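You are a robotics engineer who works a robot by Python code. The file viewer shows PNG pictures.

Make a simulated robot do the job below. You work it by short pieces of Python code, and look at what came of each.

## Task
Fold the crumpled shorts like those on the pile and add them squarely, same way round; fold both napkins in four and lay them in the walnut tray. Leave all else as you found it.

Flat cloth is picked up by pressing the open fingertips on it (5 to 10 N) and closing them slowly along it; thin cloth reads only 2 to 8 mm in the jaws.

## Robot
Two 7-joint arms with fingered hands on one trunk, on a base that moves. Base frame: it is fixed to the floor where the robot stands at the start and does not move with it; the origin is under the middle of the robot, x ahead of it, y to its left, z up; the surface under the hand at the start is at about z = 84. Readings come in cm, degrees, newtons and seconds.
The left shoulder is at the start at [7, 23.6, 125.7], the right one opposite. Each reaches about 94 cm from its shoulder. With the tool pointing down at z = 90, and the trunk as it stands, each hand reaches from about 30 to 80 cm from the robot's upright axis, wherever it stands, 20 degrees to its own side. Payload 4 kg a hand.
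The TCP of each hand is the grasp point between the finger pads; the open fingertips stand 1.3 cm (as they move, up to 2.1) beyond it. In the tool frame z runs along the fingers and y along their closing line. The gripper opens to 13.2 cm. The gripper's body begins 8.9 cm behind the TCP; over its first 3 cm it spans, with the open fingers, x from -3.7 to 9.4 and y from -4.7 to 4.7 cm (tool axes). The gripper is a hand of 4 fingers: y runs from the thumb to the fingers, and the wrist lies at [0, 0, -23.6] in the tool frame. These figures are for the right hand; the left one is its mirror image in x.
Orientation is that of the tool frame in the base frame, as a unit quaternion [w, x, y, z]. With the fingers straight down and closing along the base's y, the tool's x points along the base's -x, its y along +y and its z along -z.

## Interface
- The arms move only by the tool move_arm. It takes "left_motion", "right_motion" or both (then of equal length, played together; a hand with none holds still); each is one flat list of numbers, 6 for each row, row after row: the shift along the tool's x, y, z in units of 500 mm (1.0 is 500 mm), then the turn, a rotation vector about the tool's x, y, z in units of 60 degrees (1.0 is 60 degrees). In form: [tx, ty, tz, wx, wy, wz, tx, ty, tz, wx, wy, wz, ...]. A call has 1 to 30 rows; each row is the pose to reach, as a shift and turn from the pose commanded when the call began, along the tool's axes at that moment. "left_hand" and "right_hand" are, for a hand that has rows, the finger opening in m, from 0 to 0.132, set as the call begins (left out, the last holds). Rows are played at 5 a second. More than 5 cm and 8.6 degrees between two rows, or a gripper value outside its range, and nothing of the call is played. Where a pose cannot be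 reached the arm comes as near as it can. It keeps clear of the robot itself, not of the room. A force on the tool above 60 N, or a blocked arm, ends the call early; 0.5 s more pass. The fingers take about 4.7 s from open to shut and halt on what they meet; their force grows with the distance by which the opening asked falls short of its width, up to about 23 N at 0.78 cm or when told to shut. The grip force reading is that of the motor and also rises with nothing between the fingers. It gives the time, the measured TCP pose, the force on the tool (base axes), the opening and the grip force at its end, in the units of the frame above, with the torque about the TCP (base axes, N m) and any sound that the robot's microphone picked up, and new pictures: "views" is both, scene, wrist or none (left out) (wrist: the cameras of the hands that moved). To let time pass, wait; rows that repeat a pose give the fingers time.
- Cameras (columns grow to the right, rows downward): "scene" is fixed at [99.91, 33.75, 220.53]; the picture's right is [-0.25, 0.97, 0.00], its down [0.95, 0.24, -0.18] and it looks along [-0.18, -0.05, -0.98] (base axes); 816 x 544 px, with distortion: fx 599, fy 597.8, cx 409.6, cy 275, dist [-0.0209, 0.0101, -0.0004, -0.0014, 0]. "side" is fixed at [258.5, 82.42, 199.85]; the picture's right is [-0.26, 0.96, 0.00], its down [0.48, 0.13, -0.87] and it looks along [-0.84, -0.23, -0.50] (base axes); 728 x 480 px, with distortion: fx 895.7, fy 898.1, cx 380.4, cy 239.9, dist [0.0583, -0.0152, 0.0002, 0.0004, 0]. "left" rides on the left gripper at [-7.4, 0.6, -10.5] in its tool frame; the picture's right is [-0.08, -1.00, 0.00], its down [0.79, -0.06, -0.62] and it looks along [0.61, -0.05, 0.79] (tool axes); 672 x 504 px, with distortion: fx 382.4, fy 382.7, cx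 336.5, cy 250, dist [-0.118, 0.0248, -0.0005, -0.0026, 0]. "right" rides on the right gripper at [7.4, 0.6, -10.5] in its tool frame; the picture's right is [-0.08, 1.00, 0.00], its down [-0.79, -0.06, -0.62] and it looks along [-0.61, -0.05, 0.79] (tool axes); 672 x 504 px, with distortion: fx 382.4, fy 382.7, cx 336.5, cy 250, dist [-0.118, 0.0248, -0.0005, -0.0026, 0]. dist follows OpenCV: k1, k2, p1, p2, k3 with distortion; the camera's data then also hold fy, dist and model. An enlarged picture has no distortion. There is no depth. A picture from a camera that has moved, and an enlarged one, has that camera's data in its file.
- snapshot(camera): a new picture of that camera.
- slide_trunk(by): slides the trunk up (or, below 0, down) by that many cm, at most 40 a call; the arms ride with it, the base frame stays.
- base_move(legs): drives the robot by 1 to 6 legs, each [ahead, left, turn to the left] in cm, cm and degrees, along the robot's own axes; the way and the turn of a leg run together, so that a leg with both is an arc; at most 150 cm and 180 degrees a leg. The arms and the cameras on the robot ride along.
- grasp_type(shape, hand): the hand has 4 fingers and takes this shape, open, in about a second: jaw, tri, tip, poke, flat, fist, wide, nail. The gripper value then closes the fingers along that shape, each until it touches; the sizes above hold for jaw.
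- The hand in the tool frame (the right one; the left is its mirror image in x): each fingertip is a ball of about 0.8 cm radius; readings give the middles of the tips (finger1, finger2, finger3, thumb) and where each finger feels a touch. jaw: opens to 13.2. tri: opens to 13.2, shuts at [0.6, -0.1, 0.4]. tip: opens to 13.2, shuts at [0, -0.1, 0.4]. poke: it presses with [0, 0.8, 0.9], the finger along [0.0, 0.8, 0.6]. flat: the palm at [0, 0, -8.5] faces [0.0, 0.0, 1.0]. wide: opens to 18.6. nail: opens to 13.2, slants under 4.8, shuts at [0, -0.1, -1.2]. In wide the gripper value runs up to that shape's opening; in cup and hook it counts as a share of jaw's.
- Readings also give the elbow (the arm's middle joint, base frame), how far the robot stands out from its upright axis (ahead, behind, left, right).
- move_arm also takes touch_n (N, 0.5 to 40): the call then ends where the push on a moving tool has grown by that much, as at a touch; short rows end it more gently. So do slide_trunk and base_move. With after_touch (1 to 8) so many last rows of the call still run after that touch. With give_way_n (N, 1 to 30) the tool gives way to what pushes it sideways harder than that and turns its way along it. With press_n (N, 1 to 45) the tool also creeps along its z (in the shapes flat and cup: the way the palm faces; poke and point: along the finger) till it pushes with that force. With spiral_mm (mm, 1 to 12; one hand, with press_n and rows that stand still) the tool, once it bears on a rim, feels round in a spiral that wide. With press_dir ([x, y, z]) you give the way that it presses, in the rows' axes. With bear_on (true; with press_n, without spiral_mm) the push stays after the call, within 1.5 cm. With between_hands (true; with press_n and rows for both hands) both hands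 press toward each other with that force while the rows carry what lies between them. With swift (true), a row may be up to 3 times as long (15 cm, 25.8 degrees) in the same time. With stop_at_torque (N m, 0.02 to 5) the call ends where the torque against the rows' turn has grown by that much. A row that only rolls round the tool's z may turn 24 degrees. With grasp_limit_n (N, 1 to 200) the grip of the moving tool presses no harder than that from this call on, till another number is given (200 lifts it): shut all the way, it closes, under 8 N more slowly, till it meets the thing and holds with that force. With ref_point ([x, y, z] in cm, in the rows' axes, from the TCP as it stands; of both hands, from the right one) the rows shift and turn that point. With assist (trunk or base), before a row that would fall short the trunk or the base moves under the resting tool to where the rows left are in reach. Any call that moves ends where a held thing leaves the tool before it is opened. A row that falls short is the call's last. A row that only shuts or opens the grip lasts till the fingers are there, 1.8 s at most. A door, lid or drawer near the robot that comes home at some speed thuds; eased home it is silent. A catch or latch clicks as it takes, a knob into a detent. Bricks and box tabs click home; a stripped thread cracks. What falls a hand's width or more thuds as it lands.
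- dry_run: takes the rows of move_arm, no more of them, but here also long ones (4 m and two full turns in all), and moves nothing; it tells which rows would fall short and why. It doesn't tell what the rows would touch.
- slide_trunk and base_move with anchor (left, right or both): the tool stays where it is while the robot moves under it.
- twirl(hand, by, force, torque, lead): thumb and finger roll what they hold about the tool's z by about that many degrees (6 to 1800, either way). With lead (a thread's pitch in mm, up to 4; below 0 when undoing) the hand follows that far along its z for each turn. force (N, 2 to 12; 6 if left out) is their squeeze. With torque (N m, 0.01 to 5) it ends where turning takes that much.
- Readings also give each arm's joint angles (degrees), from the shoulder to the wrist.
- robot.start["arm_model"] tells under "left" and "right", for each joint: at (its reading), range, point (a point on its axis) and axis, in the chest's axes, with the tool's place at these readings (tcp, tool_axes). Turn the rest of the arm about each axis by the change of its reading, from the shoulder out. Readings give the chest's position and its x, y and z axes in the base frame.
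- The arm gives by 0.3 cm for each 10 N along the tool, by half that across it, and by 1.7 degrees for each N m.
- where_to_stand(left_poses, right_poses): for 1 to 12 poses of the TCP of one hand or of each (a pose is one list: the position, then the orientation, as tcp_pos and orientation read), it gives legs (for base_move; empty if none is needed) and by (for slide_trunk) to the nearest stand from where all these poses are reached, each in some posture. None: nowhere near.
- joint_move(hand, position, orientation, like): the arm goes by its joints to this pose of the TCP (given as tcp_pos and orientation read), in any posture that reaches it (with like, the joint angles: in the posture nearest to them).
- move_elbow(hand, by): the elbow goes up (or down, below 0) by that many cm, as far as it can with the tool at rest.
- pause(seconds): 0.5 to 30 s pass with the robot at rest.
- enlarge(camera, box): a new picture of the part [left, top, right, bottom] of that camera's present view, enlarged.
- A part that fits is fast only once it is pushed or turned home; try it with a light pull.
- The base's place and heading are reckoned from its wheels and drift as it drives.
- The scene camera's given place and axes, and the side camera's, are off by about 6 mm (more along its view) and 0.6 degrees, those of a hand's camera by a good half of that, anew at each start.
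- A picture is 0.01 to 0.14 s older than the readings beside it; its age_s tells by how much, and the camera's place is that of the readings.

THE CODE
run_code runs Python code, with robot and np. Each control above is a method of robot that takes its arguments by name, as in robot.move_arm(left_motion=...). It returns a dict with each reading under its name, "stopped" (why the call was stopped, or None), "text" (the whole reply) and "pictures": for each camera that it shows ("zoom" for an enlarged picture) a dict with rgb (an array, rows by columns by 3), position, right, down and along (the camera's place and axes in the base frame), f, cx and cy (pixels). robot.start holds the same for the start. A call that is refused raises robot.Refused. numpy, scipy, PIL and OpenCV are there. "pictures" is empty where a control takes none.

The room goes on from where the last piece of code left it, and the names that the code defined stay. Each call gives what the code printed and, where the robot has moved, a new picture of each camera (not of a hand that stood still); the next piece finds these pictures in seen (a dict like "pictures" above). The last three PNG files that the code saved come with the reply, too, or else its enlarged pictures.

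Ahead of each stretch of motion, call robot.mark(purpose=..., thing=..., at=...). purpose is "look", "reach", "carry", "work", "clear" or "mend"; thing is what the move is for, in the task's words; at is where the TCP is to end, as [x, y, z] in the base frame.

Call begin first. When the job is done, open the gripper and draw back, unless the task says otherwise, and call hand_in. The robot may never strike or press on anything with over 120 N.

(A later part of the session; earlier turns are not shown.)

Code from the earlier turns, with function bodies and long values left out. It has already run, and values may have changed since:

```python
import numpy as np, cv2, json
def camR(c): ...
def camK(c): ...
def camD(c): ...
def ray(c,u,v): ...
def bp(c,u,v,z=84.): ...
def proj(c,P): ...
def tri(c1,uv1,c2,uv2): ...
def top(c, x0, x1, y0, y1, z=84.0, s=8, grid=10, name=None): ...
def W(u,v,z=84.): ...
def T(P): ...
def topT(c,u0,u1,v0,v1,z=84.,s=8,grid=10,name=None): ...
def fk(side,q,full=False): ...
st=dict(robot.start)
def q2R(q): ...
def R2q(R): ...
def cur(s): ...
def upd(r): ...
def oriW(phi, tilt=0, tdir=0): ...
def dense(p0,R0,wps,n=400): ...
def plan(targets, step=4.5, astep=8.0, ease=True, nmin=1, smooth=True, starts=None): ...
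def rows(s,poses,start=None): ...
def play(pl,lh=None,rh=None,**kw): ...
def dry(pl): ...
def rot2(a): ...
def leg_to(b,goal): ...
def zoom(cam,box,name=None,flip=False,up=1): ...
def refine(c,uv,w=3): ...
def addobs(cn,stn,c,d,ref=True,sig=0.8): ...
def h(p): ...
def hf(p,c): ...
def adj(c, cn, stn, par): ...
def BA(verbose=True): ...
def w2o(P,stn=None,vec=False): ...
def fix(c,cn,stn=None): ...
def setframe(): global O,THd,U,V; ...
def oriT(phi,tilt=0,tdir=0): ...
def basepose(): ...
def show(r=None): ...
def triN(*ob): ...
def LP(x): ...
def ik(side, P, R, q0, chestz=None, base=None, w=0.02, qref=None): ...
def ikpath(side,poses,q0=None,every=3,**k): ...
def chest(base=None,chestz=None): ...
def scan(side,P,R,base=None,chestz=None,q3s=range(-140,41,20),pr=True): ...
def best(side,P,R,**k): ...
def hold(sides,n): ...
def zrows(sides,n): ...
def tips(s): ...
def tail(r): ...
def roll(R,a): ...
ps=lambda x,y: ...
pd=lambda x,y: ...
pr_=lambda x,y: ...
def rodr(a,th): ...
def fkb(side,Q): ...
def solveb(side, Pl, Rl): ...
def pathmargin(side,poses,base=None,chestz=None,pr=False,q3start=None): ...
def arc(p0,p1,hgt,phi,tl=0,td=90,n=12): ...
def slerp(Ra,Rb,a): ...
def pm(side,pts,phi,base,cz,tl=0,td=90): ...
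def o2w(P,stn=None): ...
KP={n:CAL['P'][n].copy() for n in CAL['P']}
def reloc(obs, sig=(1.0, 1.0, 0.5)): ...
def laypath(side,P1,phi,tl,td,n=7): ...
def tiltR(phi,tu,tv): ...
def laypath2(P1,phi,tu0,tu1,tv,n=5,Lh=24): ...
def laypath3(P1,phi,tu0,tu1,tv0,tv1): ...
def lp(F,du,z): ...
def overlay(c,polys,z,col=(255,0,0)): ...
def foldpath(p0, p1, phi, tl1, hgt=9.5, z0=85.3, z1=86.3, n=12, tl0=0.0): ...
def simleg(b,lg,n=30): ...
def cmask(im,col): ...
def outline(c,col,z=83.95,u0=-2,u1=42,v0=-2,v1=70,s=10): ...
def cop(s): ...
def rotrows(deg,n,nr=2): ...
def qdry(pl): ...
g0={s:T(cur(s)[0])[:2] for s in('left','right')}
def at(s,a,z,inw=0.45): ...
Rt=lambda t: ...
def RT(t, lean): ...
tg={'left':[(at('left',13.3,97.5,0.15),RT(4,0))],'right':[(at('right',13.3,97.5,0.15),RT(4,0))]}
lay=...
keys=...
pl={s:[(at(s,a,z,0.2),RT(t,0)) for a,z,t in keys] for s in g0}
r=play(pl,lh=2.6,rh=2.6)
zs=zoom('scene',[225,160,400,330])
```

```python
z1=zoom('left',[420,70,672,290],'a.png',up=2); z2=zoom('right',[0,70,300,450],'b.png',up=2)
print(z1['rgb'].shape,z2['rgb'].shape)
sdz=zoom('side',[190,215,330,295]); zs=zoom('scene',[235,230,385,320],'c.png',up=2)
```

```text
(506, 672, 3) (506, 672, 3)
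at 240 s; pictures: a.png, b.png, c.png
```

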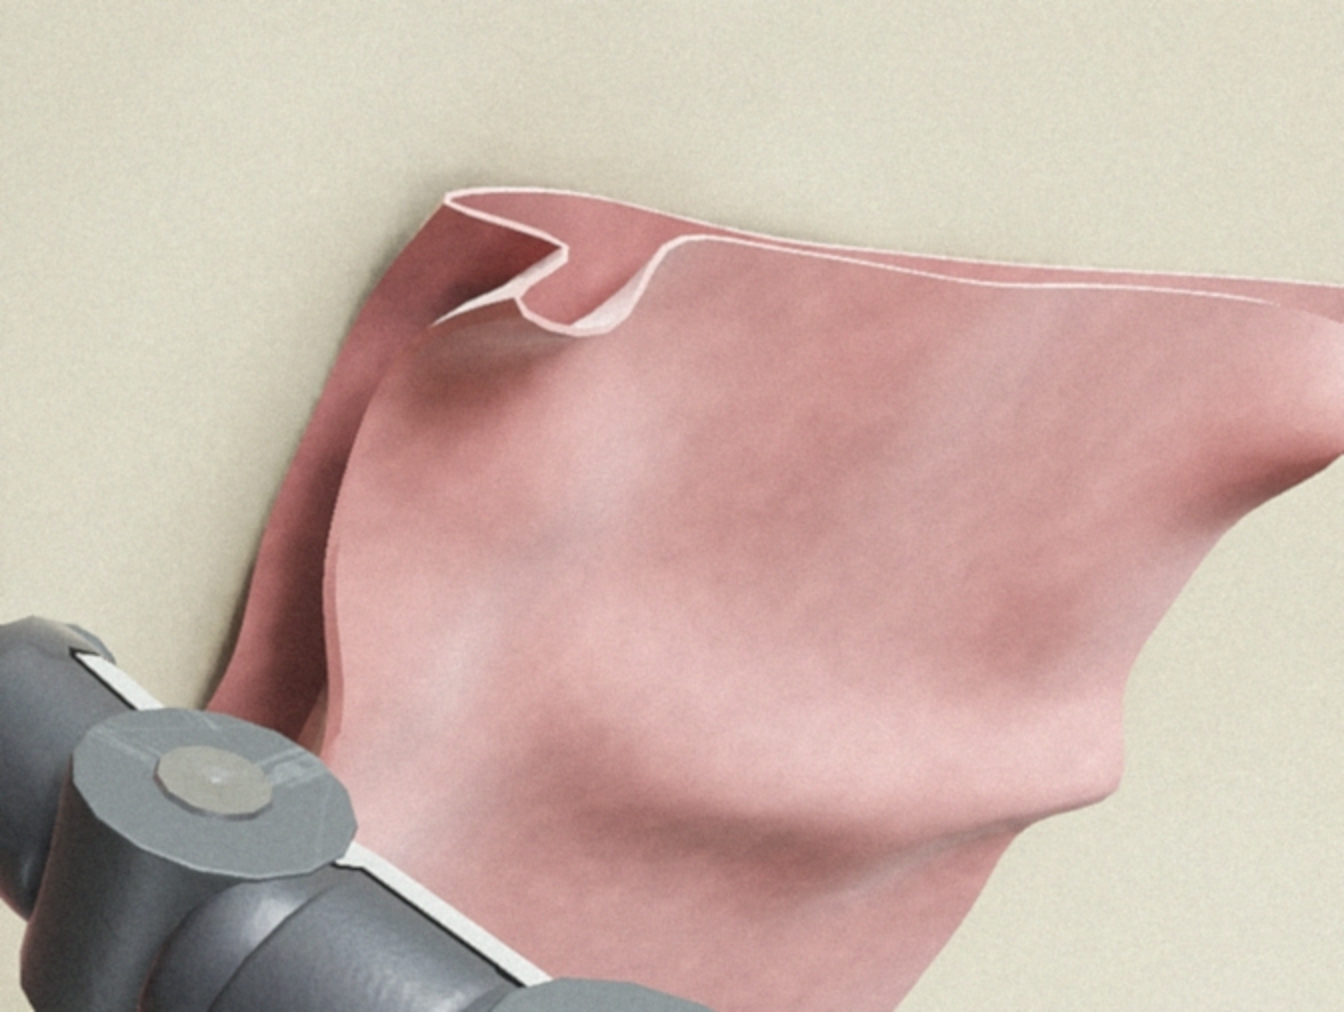

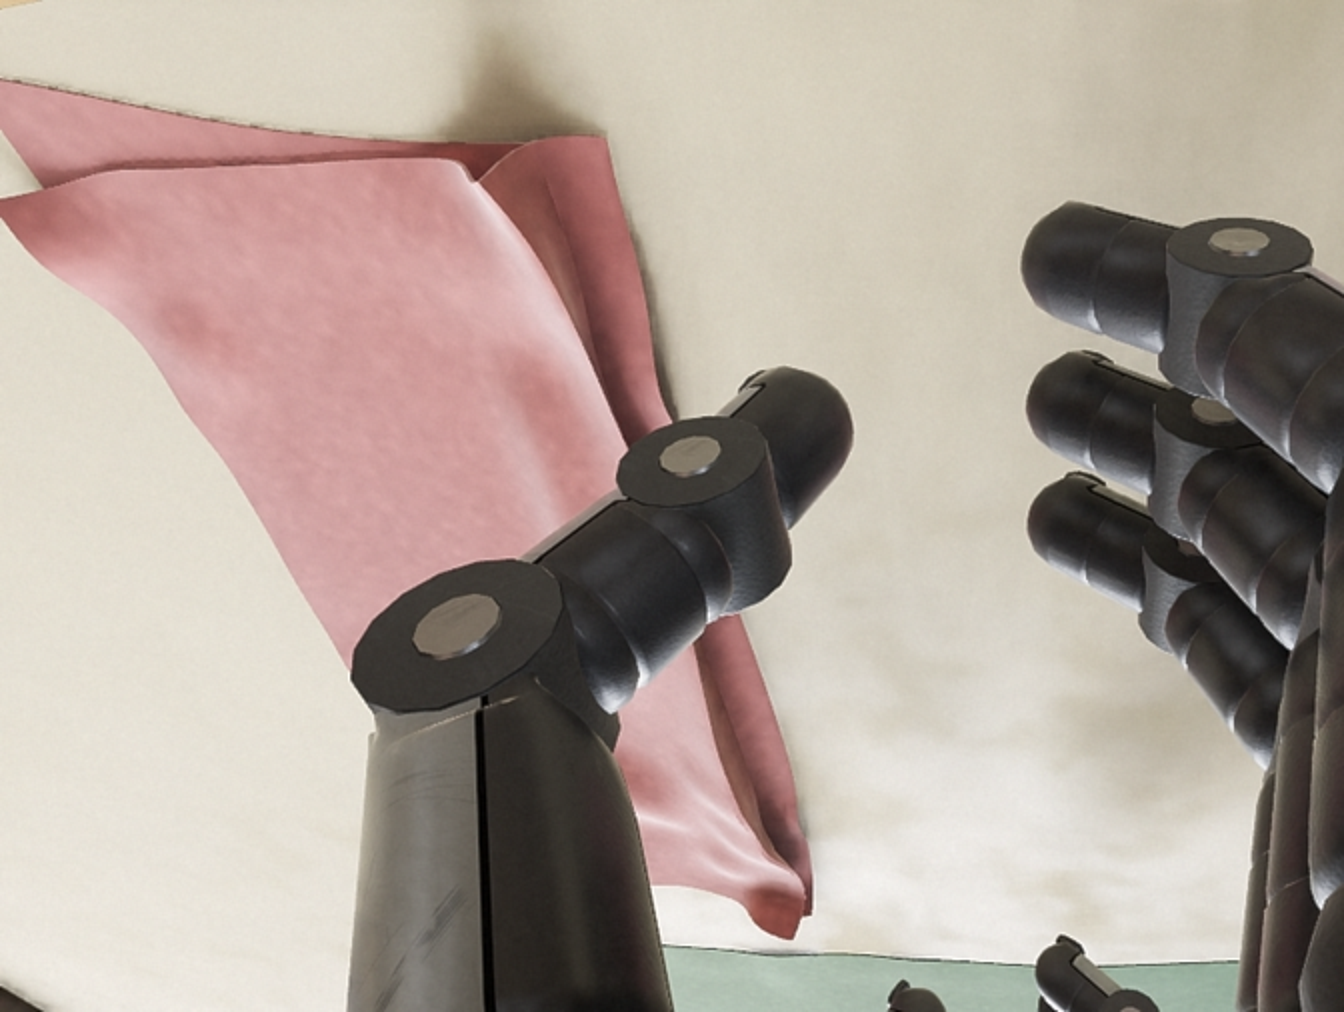

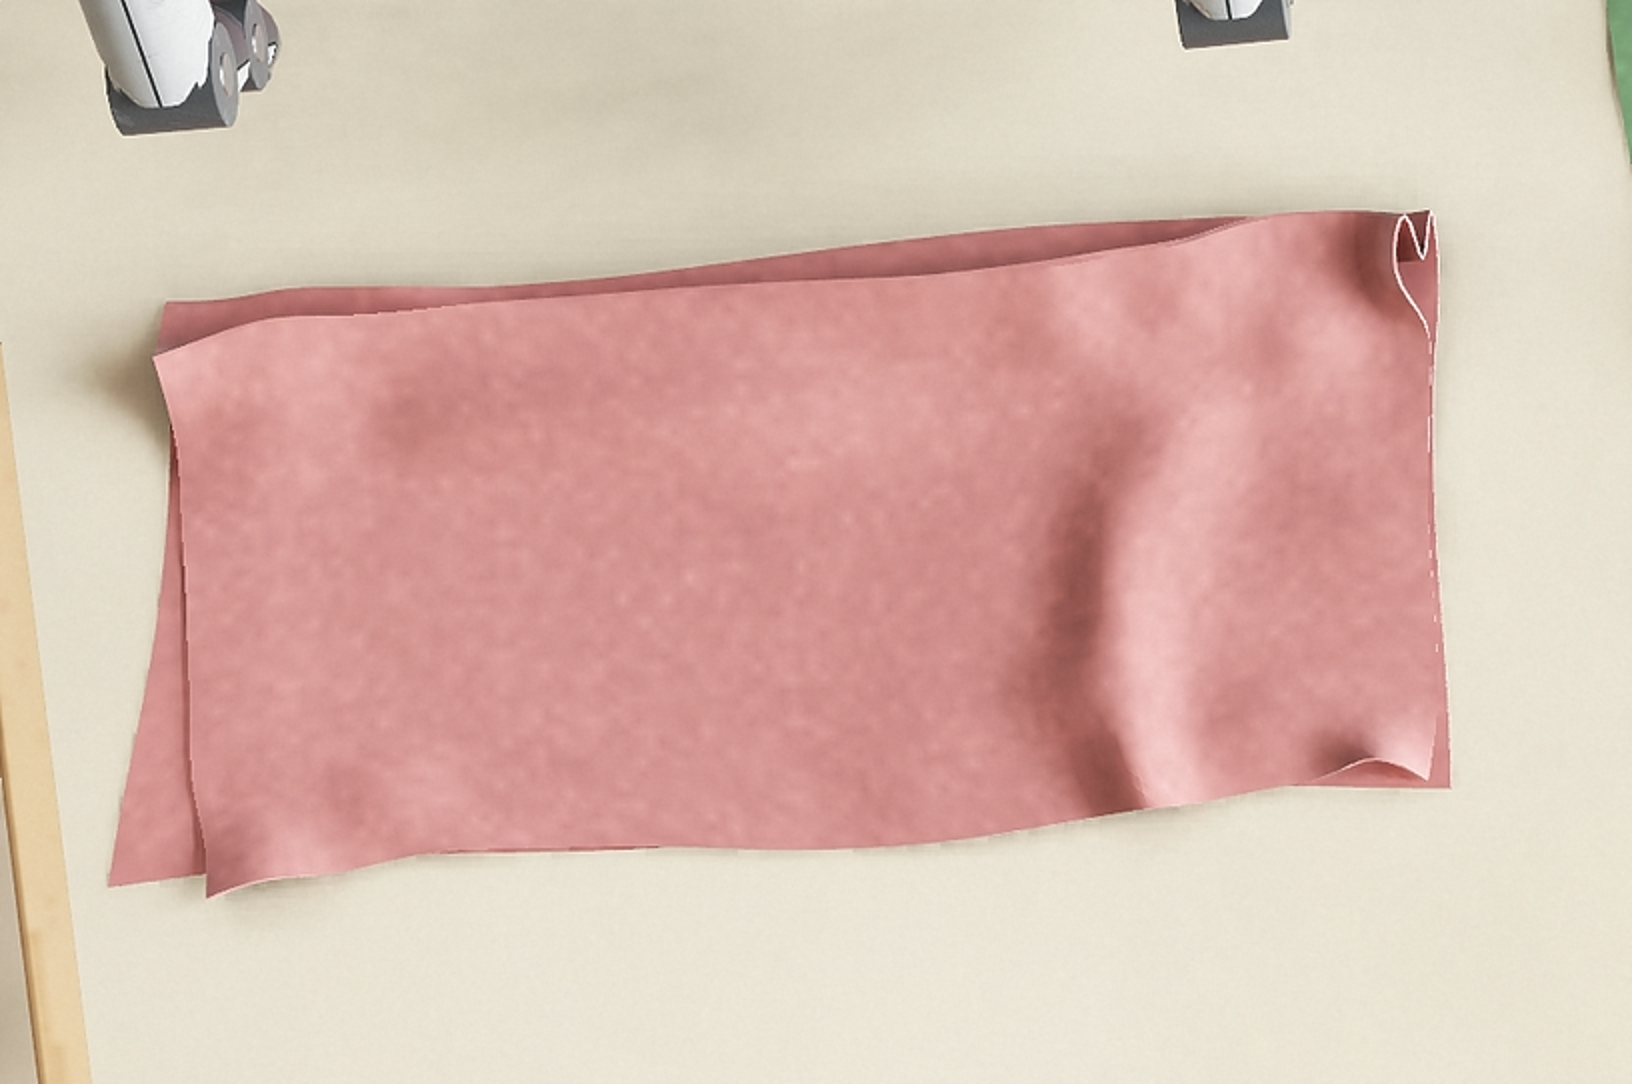

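```python
def Rf(ph,t,lean=0):
    n_=np.array([np.cos(np.radians(ph-180)),np.sin(np.radians(ph-180))]); t_=np.array([-n_[1],n_[0]]); w=t*n_+lean*t_
    return oriT(ph,np.hypot(*w),np.degrees(np.arctan2(w[1],w[0])))
def liftlay(g,ph,fw):
    n_=np.array([np.cos(np.radians(ph-180)),np.sin(np.radians(ph-180))])
    ks=[(0,85.3,-1),(0,92,0),(fw,98,2),(fw-2.3,96.2,7),(fw-5.3,94,14),(fw-9.5,90.1,23),(fw-13.5,86.5,32),(fw-17,86.5,17),(fw-21,89,7)]
    return [(W(*(np.array(g)+a*n_),z),Rf(ph,t)) for a,z,t in ks]
for b,fw in((None,0),(None,3),((-32,48,0),13),((-33,48,0),13)):
    o=[]
    for s,g in(('left',(21,61)),('right',(21,39.2))):
        w=liftlay(g,180.5,fw); p=plan({s:w[1:]},starts={s:w[0]})[s]; o.append(int(pathmargin(s,[w[0]]+p,base=b,pr=(b is None and fw==0))))
    print(b,fw,o)
```

```text
[21. 61. 85.] [  88.   59. -120.   85.  -59.    2.  -58.] m 25 [ -1.  70. 131.]
    [21. 61. 92.] [ 100.   62. -125.   92.  -64.    4.  -55.] m 20 [ -2.  71. 135.]
    [20. 61. 97.] [ 113.   68. -130.  103.  -66.    1.  -52.] m 17 [ -6.  74. 138.]
    [14. 61. 92.] [ 71.  88. -95. 121. -54. -23. -59.] m 23 [-17.  78. 132.]
    [ 8. 61. 87.] [  77.   97. -130.  127.   -7.  -35.  -86.] m 17 [-23.  78. 132.]
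    [ 4. 61. 86.] [  89.   97. -130.  128.  -37.  -31.  -70.] m 16 [-23.  78. 132.]
    [ 0. 61. 89.] [ 100.   99. -130.  131.  -61.  -24.  -59.] m 13 [-23.  78. 131.]
    [21. 39. 85.] [  47.  -32.  -30.   29.  -31.  -84. -111.] m -9 [ -3.  15. 116.]
    [21. 39. 92.] [  39.  -33.  -30.   49.  -18.  -98. -124.] m -10 [ -5.  15. 113.]
    [20. 39. 97.] [  36.  -30.  -40.   64.   -0. -106. -136.] m -7 [ -7.  15. 111.]
    [14. 39. 92.] [  25.  -25.  -45.   76.  -59. -103.  -78.] m -2 [-11.  12. 107.]
    [ 8. 39. 87.] [ 31. -20. -70.  73. -90. -96. -24.] m -6 [ -9.  10. 107.]
    [ 4. 39. 86.] [  16.  -16.  -60.   86.  -49. -102.  -75.] m 7 [-15.   8. 103.]
    [ 0. 39. 89.] [   4.  -23.  -50.   90.  -47. -113.  -88.] m -0 [-21.  12. 103.]
None 0 [12, -9]
None 3 [16, -10]
(-32, 48, 0) 13 [22, 21]
(-33, 48, 0) 13 [21, 21]
at 240 s; pictures: none, as the robot has not moved
```

```python
b0=np.array(basepose()); l=leg_to(b0,np.array([-32.5,49.3,0.5])); print(np.round(l,1))
robot.mark(purpose='reach',thing='green napkin',at=LP(W(21,39.2,85.3)))
r=upd(robot.base_move(legs=[l])); tail(r); show(r)
```

```text
[-1.5 28.5  5. ]
t 242.1 stopped: None base [-32.44  50.02   0.41] chest z 133.48
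  left T [13.49 62.63 88.9 ] phiT -179.7 tilt 7.0 F [0.1, 0.1, 0.0] w 2.65 g 0.0 q [91.0, 28.1, -117.1, 111.5, -63.3, -15.7, -9.2] elb [  5.94  87.8  132.59]
  right T [13.18 41.47 89.06] phiT -180.2 tilt 7.0 F [-0.3, 0.0, -0.2] w 2.67 g 0.1 q [92.5, 22.0, -118.6, 110.4, -62.6, -14.4, -3.4] elb [  7.81  16.35 133.48]
at 242 s; pictures: scene, right, left, side
```

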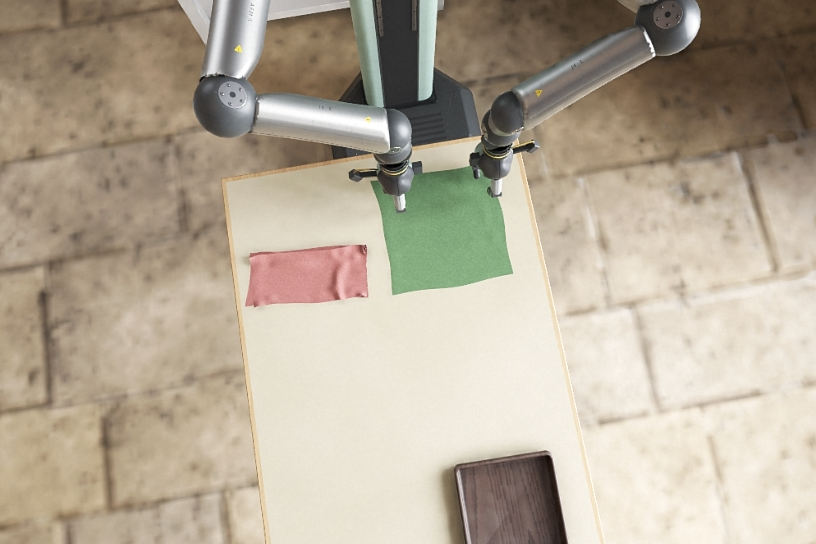

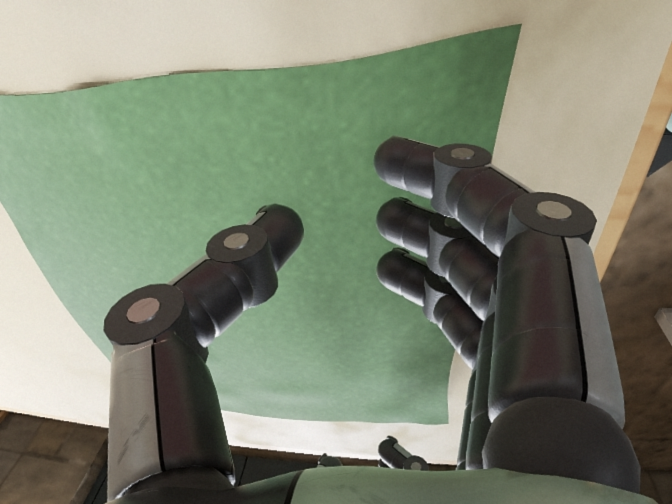

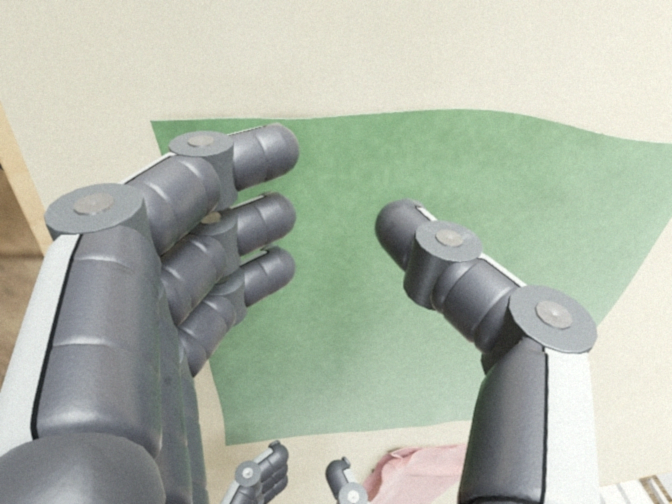

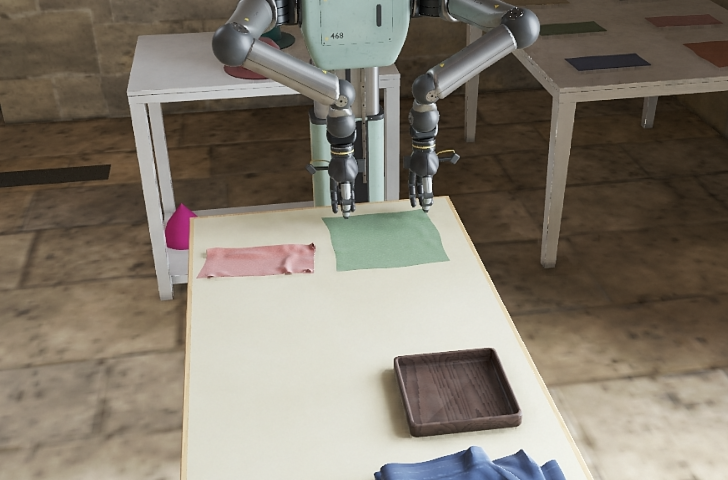

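```python
L_=seen['left']; R_=seen['right']
obs=[('left',L_,'g2',(150,121)),('right',R_,'g1',(521.5,24))]
obs=[(a,b,c,tuple(refine(b,d))) for a,b,c,d in obs]
reloc(obs,sig=(1,1,0.6)); show()
cl=fix(L_,'left'); cr=fix(R_,'right')
print(triN((cl,(150,121)),(cr,(448,423.5))),triN((cl,(226,444)),(cr,(521.5,24))),T(KP['g2']),T(KP['g1']))
for p in[(500,111),(450,110),(671,145)]: print('L edge',T(bp(cl,*p,83.95)))
for p in[(100,85),(200,70),(10,95)]: print('R edge',T(bp(cr,*p,83.95)))
```

```text
reloc change [ 0.46 -0.7  -0.2 ] res cm [ 0.02 -0.05 -0.05  0.09]
t 242.1 stopped: None base [-32.32  49.2    0.21] chest z 133.48
  left T [13.65 61.65 88.9 ] phiT -179.9 tilt 7.0 F [0.1, 0.1, 0.0] w 2.65 g 0.0 q [91.0, 28.1, -117.1, 111.5, -63.3, -15.7, -9.2] elb [  6.2   86.85 132.59]
  right T [13.27 40.5  89.06] phiT -180.3 tilt 7.0 F [-0.3, 0.0, -0.2] w 2.67 g 0.1 q [92.5, 22.0, -118.6, 110.4, -62.6, -14.4, -3.4] elb [  7.82  15.39 133.48]
(array([ 6.81, 63.3 , 84.11]), array([0.07, 0.07])) (array([ 6.67, 35.  , 83.91]), array([0.1, 0.1])) [ 2.86 64.02 83.9 ] [ 4.06 35.61 83.84]
L edge [20.94 64.2  83.95]
L edge [18.65 64.08 83.95]
L edge [31.41 63.34 83.95]
R edge [24.32 36.03 83.95]
R edge [19.33 35.91 83.95]
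R edge [29.57 35.92 83.95]
at 242 s; pictures: none, as the robot has not moved
```

```python
PH=180.1; nrm=np.array([np.cos(np.radians(PH-180)),np.sin(np.radians(PH-180))]); tv=np.array([-nrm[1],nrm[0]])
gR=np.array([20.7,37.65]); gL=np.array([20.65,62.55])
robot.mark(purpose='reach',thing='green napkin',at=LP(W(*gR,85.3)))
RR0=Rf(PH,-1.0); RL0=Rf(PH,-1.3)
tg={'right':[(W(gR[0]-1.5,gR[1]+0.4,88),RR0),(W(*gR,86.1),RR0)],'left':[(W(gL[0]-1.5,gL[1]-0.1,88),RL0),(W(*gL,86.1),RL0)]}
r=play(plan(tg,step=2.5,nmin=5),lh=3.8,rh=3.8)
r=upd(robot.move_arm(**zrows(['left','right'],7),press_n=9)); show(r)
for s in('left','right'): print(s,cop(s),tips(s),r.get(s+'_touch'))
```

```text
t 245.4 stopped: None base [-32.32  49.19   0.21] chest z 133.5
  left T [20.71 62.44 85.28] phiT -179.8 tilt 0.9 F [-1.1, -0.3, 9.6] w 3.77 g 0.1 q [87.0, 21.7, -117.3, 85.4, -61.9, 0.1, -25.8] elb [  7.39  83.24 130.29]
  right T [20.76 37.57 85.37] phiT -179.9 tilt 0.6 F [-0.4, -0.1, 10.0] w 3.76 g 0.0 q [88.6, 19.8, -119.9, 85.8, -59.7, 1.2, -23.3] elb [  8.11  16.69 131.09]
left {'Ft': array([-0.2,  1.3, -9.6]), 'Mt': array([14.9, -4.6, -2.1]), 'y': np.float64(-1.73), 'x': np.float64(-0.45)} [[17.96 64.67 84.83]
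 [17.93 62.44 84.82]
 [18.03 60.14 84.83]
 [23.59 62.37 84.88]] None
right {'Ft': array([ -0.1,   0.5, -10. ]), 'Mt': array([ 8.8, -2.9,  0.9]), 'y': np.float64(-0.94), 'x': np.float64(-0.28)} [[18.11 35.26 84.79]
 [18.06 37.59 84.94]
 [18.05 39.87 84.83]
 [23.53 37.51 85.02]] None
at 245 s; pictures: scene, right, left, side
```

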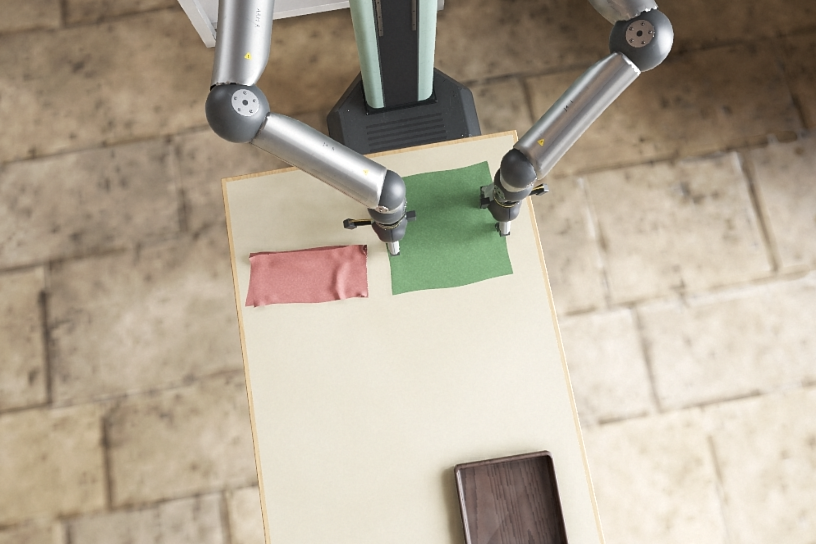

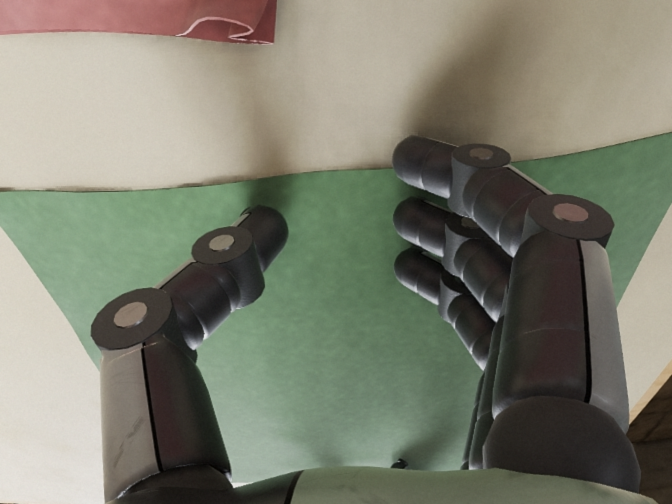

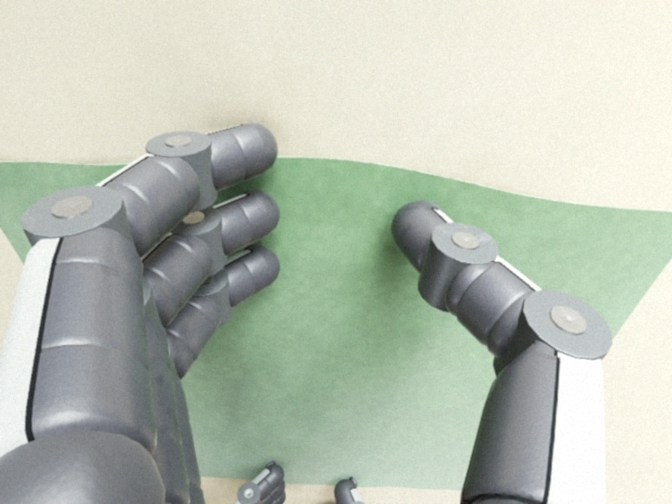

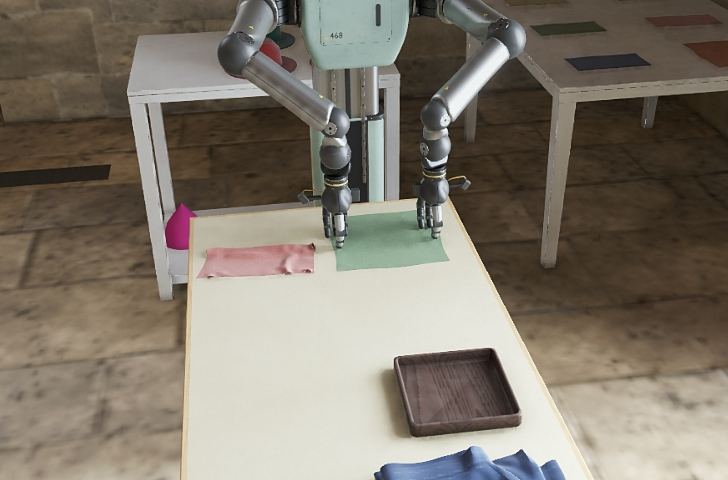

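```python
def closerows(deg,dx,n=11):
    o=[]
    for i in range(n): o+=[dx/50*np.clip((i-3)/4,0,1),0,0,deg/60,0,0]
    return o
r=upd(robot.move_arm(left_motion=closerows(0.2,0.2),right_motion=closerows(0.0,-0.2),left_hand=0,right_hand=0,press_n=8.5,grasp_limit_n=10)); show(r)
for s in('left','right'): print(s,cop(s),st[s+'_fingertips'],r.get(s+'_touch'))
zoom('side',[318,195,462,280],'a.png',up=2)
zs=zoom('scene',[360,140,535,310]); topT(fix(zs,'scene'),-2,42,30,72,83.95,16,5,'b.png');
```

```text
t 248.1 stopped: None base [-32.32  49.19   0.21] chest z 133.49
  left T [20.8  62.18 85.31] phiT -179.8 tilt 1.0 F [0.6, 0.6, 8.7] w 0.15 g 10.6 q [87.0, 21.3, -117.1, 85.3, -62.1, 0.0, -25.5] elb [  7.51  82.95 130.3 ]
  right T [20.83 37.72 85.38] phiT -179.9 tilt 0.7 F [0.7, -0.4, 8.2] w 0.0 g 9.7 q [88.6, 19.4, -119.8, 85.6, -60.0, 1.4, -23.2] elb [  8.09  16.92 131.1 ]
left {'Ft': array([-0.4, -0.6, -8.7]), 'Mt': array([ 6.4, -4.9, -0.1]), 'y': np.float64(-0.64), 'x': np.float64(-0.51)} [[-2.33, -0.21, 0.29], [-0.04, 0.33, 0.48], [2.32, -0.23, 0.41], [-0.08, -1.49, 0.21]] None
right {'Ft': array([ 0.6, -0.4, -8.2]), 'Mt': array([ 3.7,  1.6, -2. ]), 'y': np.float64(-0.39), 'x': np.float64(0.09)} [[2.31, 0.1, 0.26], [-0.09, 0.64, 0.67], [-2.31, -0.12, 0.45], [0.01, -1.19, 0.29]] None
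at 249 s; pictures: scene, right, left, side, a.png, b.png
```

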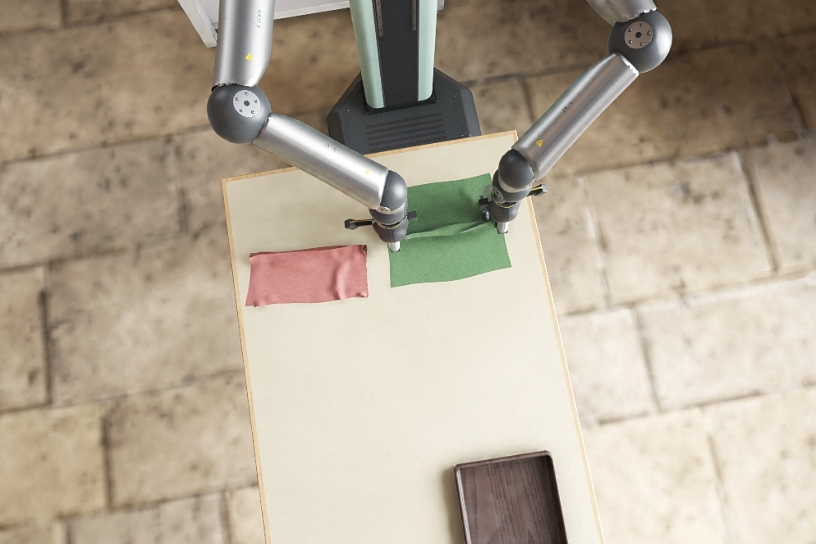

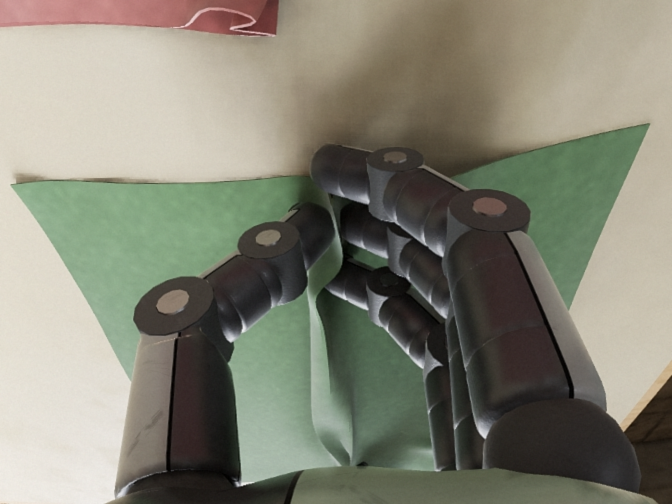

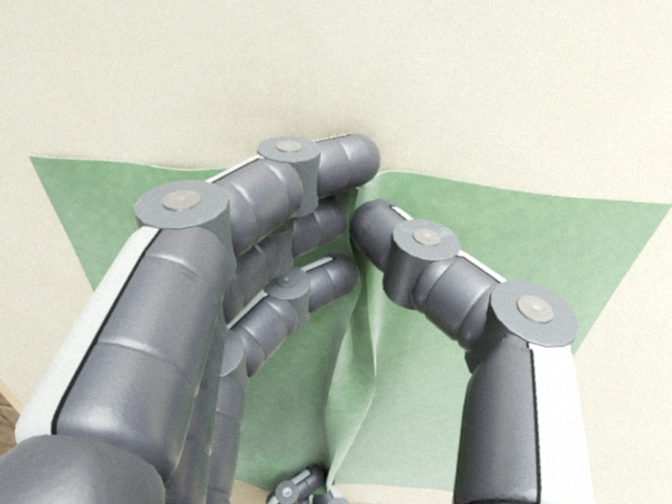

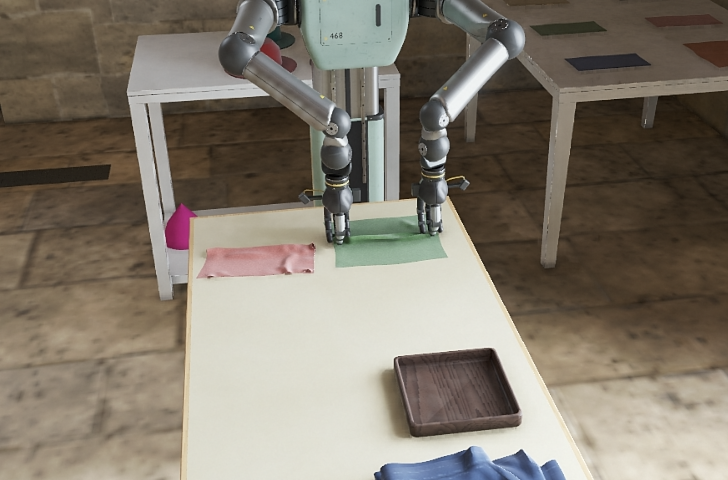

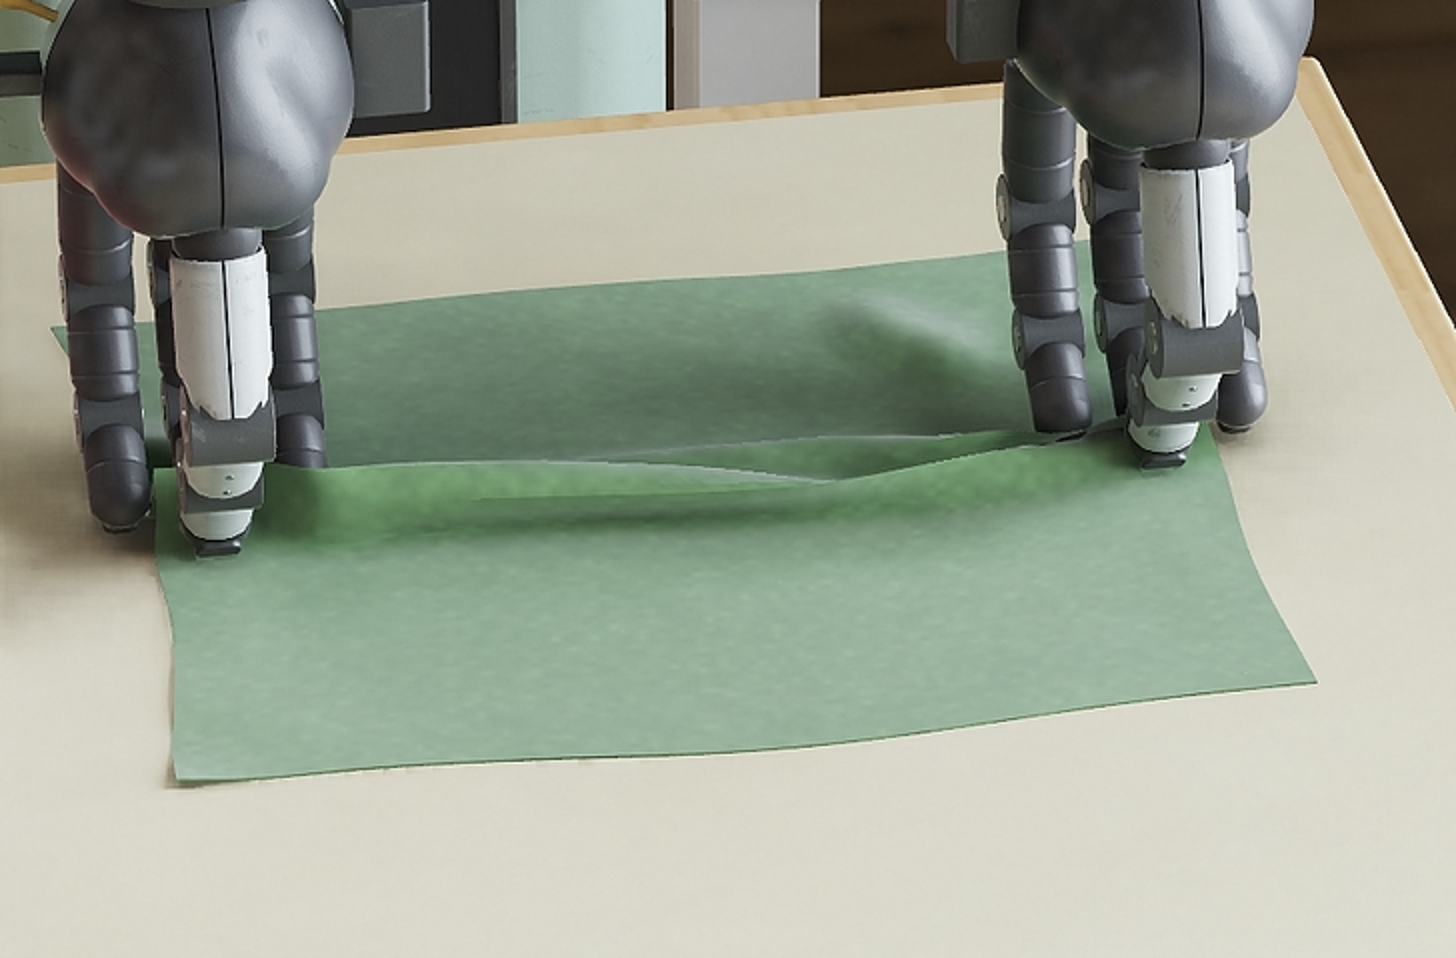

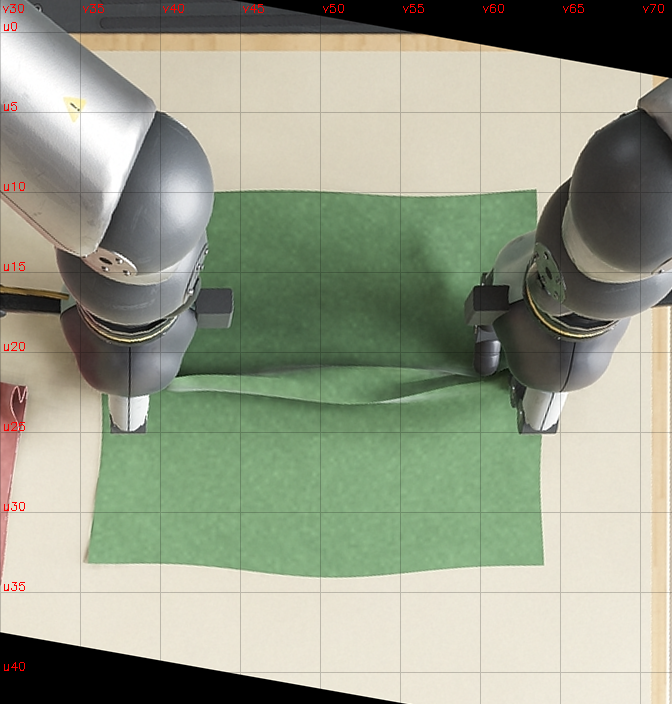

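```python
g0={s:T(cur(s)[0])[:2] for s in('left','right')}
robot.mark(purpose='work',thing='green napkin',at=LP(at('right',0,86.5,0)))
tg={s:[(at(s,0.3,89.5,0),Rf(PH,0))] for s in g0}
r=play(plan(tg,step=1.5)); show(r)
zoom('side',[318,195,462,280],'a.png',up=2)
```

```text
t 250.5 stopped: None base [-32.32  49.19   0.21] chest z 133.48
  left T [20.99 62.29 89.09] phiT -179.9 tilt 0.1 F [-0.1, -0.9, -0.1] w 0.0 g 10.1 q [90.7, 23.7, -115.1, 90.2, -65.0, 0.3, -23.6] elb [  7.19  84.27 132.61]
  right T [21.   37.72 89.18] phiT -179.7 tilt 0.6 F [-0.1, 0.1, 0.0] w 0.0 g 9.5 q [92.4, 21.1, -117.7, 89.6, -63.4, 2.5, -21.4] elb [  7.93  16.01 133.41]
at 251 s; pictures: scene, right, left, side, a.png
```

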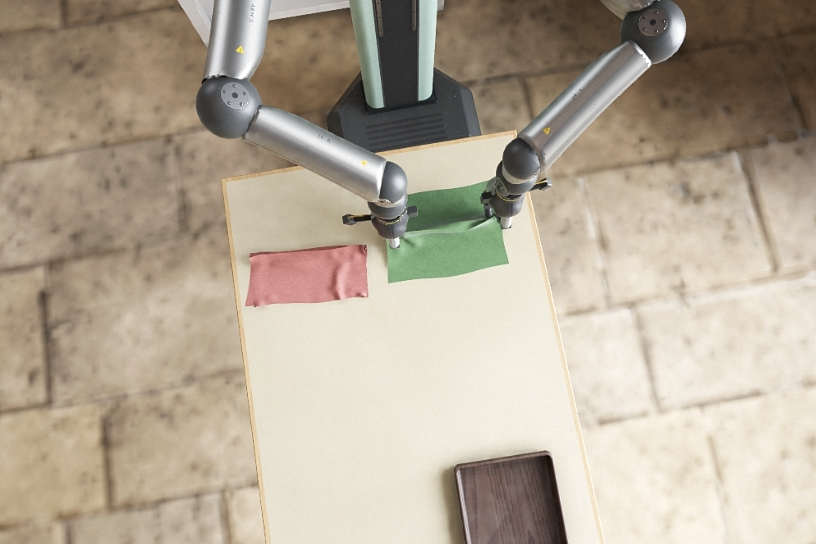

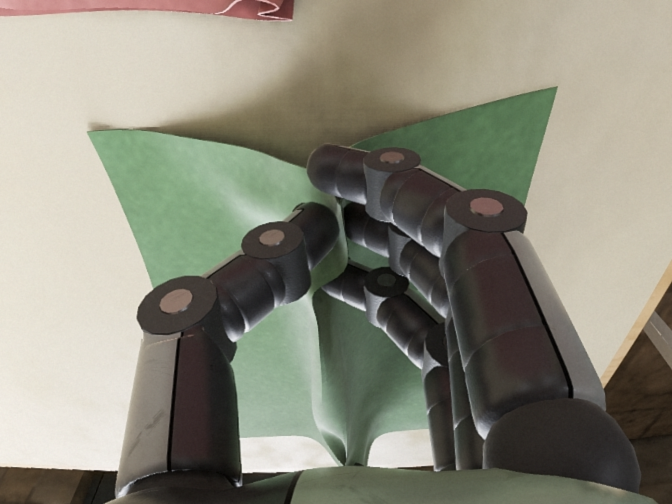

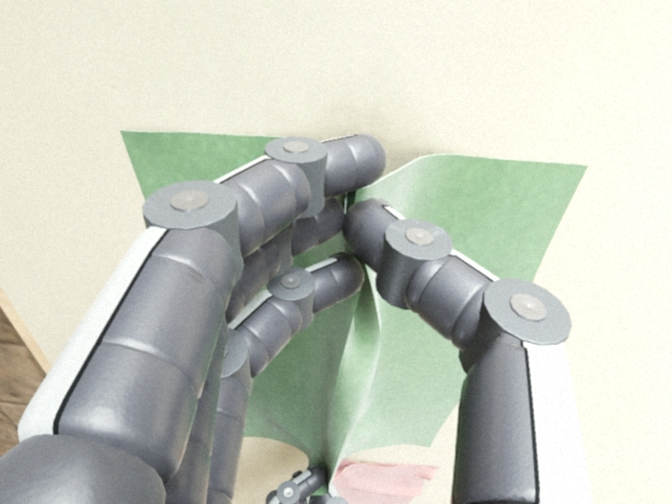

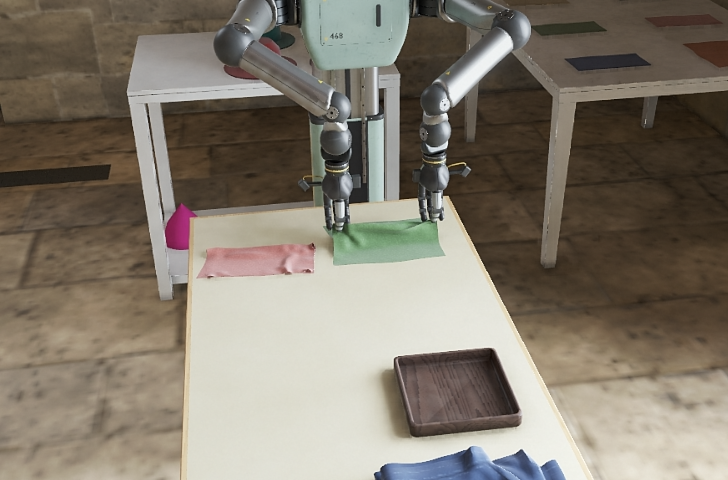

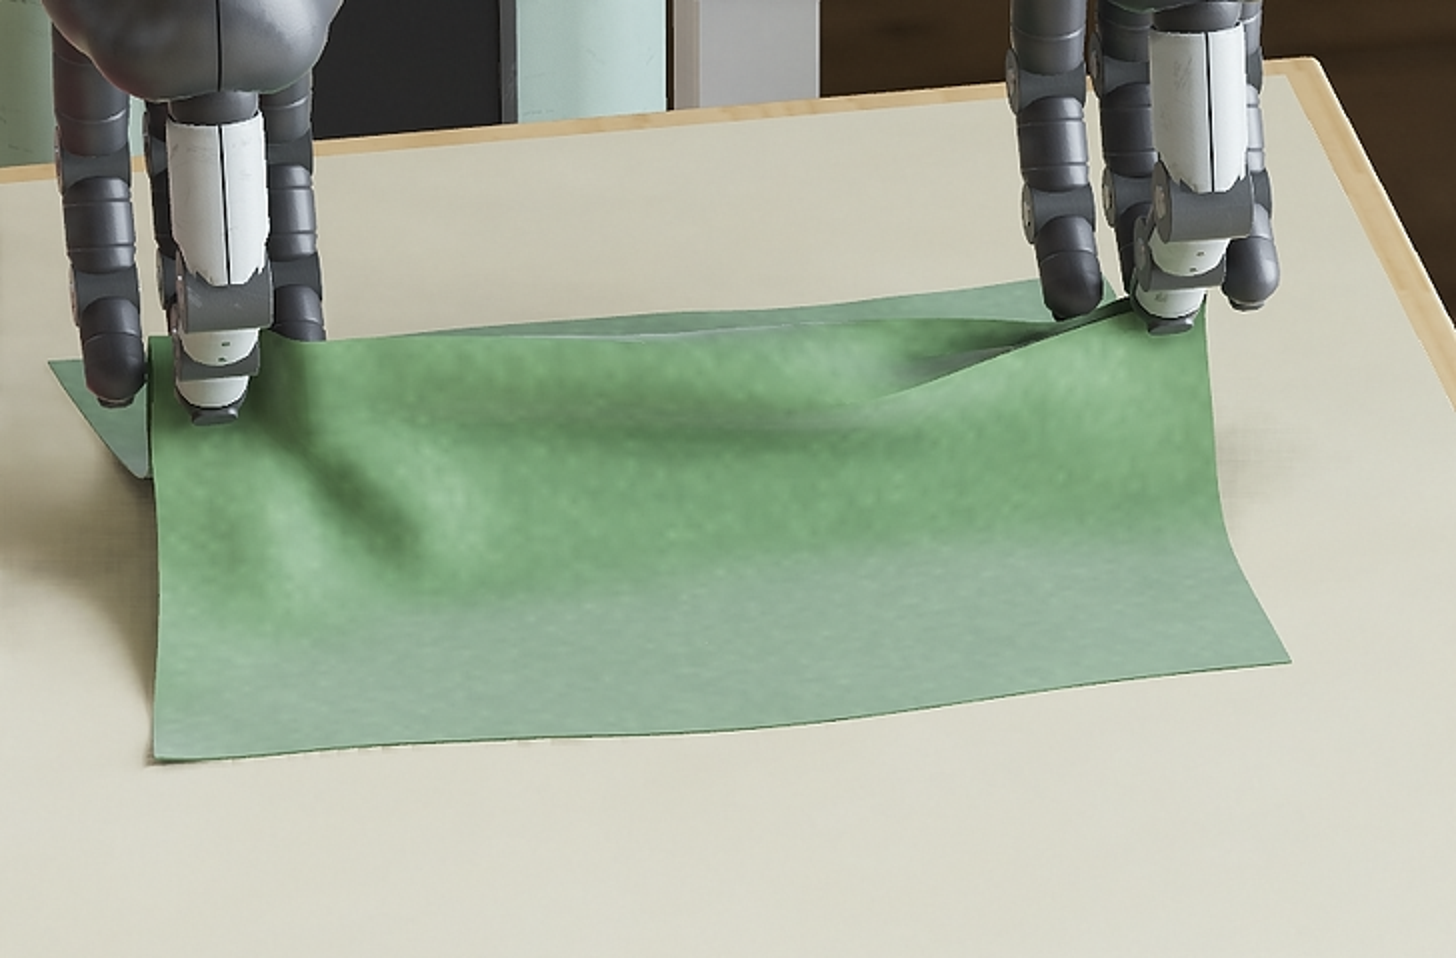

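```python
tg={s:[(at(s,0.8,93.5,0),Rf(PH,0)),(at(s,3.2,97.9,0),Rf(PH,1)),(at(s,8,98.8,0),Rf(PH,2)),(at(s,14.5,98.1,0),Rf(PH,4))] for s in g0}
pl=plan(tg,step=1.9); print(qdry(pl)[:40],[pathmargin(s,pl[s]) for s in pl])
r=play(pl); show(r)
zoom('side',[318,200,462,290],'a.png',up=2)
```

```text
every row is in reach
left fingertips at [np.float64(21.234625415242398), np.float64(20.920591860573182)]
t 252.5 stopped: stopped in row 1 (left hand): the held thing left the tool; the commanded pose is now the measured one base [-32.32  49.19   0.21] chest z 133.48
  left T [20.97 62.29 89.71] phiT -179.9 tilt 0.2 F [-0.2, -0.6, -0.1] w 0.0 g 4.4 q [91.2, 24.0, -114.7, 90.8, -65.5, 0.6, -23.3] elb [  7.18  84.52 132.89]
  right T [21.03 37.78 89.81] phiT -179.9 tilt 0.4 F [-0.3, -0.1, -0.1] w 0.0 g 9.6 q [92.9, 21.3, -117.4, 90.1, -63.9, 2.8, -21.1] elb [  7.96  15.78 133.8 ]
at 253 s; pictures: scene, right, left, side, a.png
```

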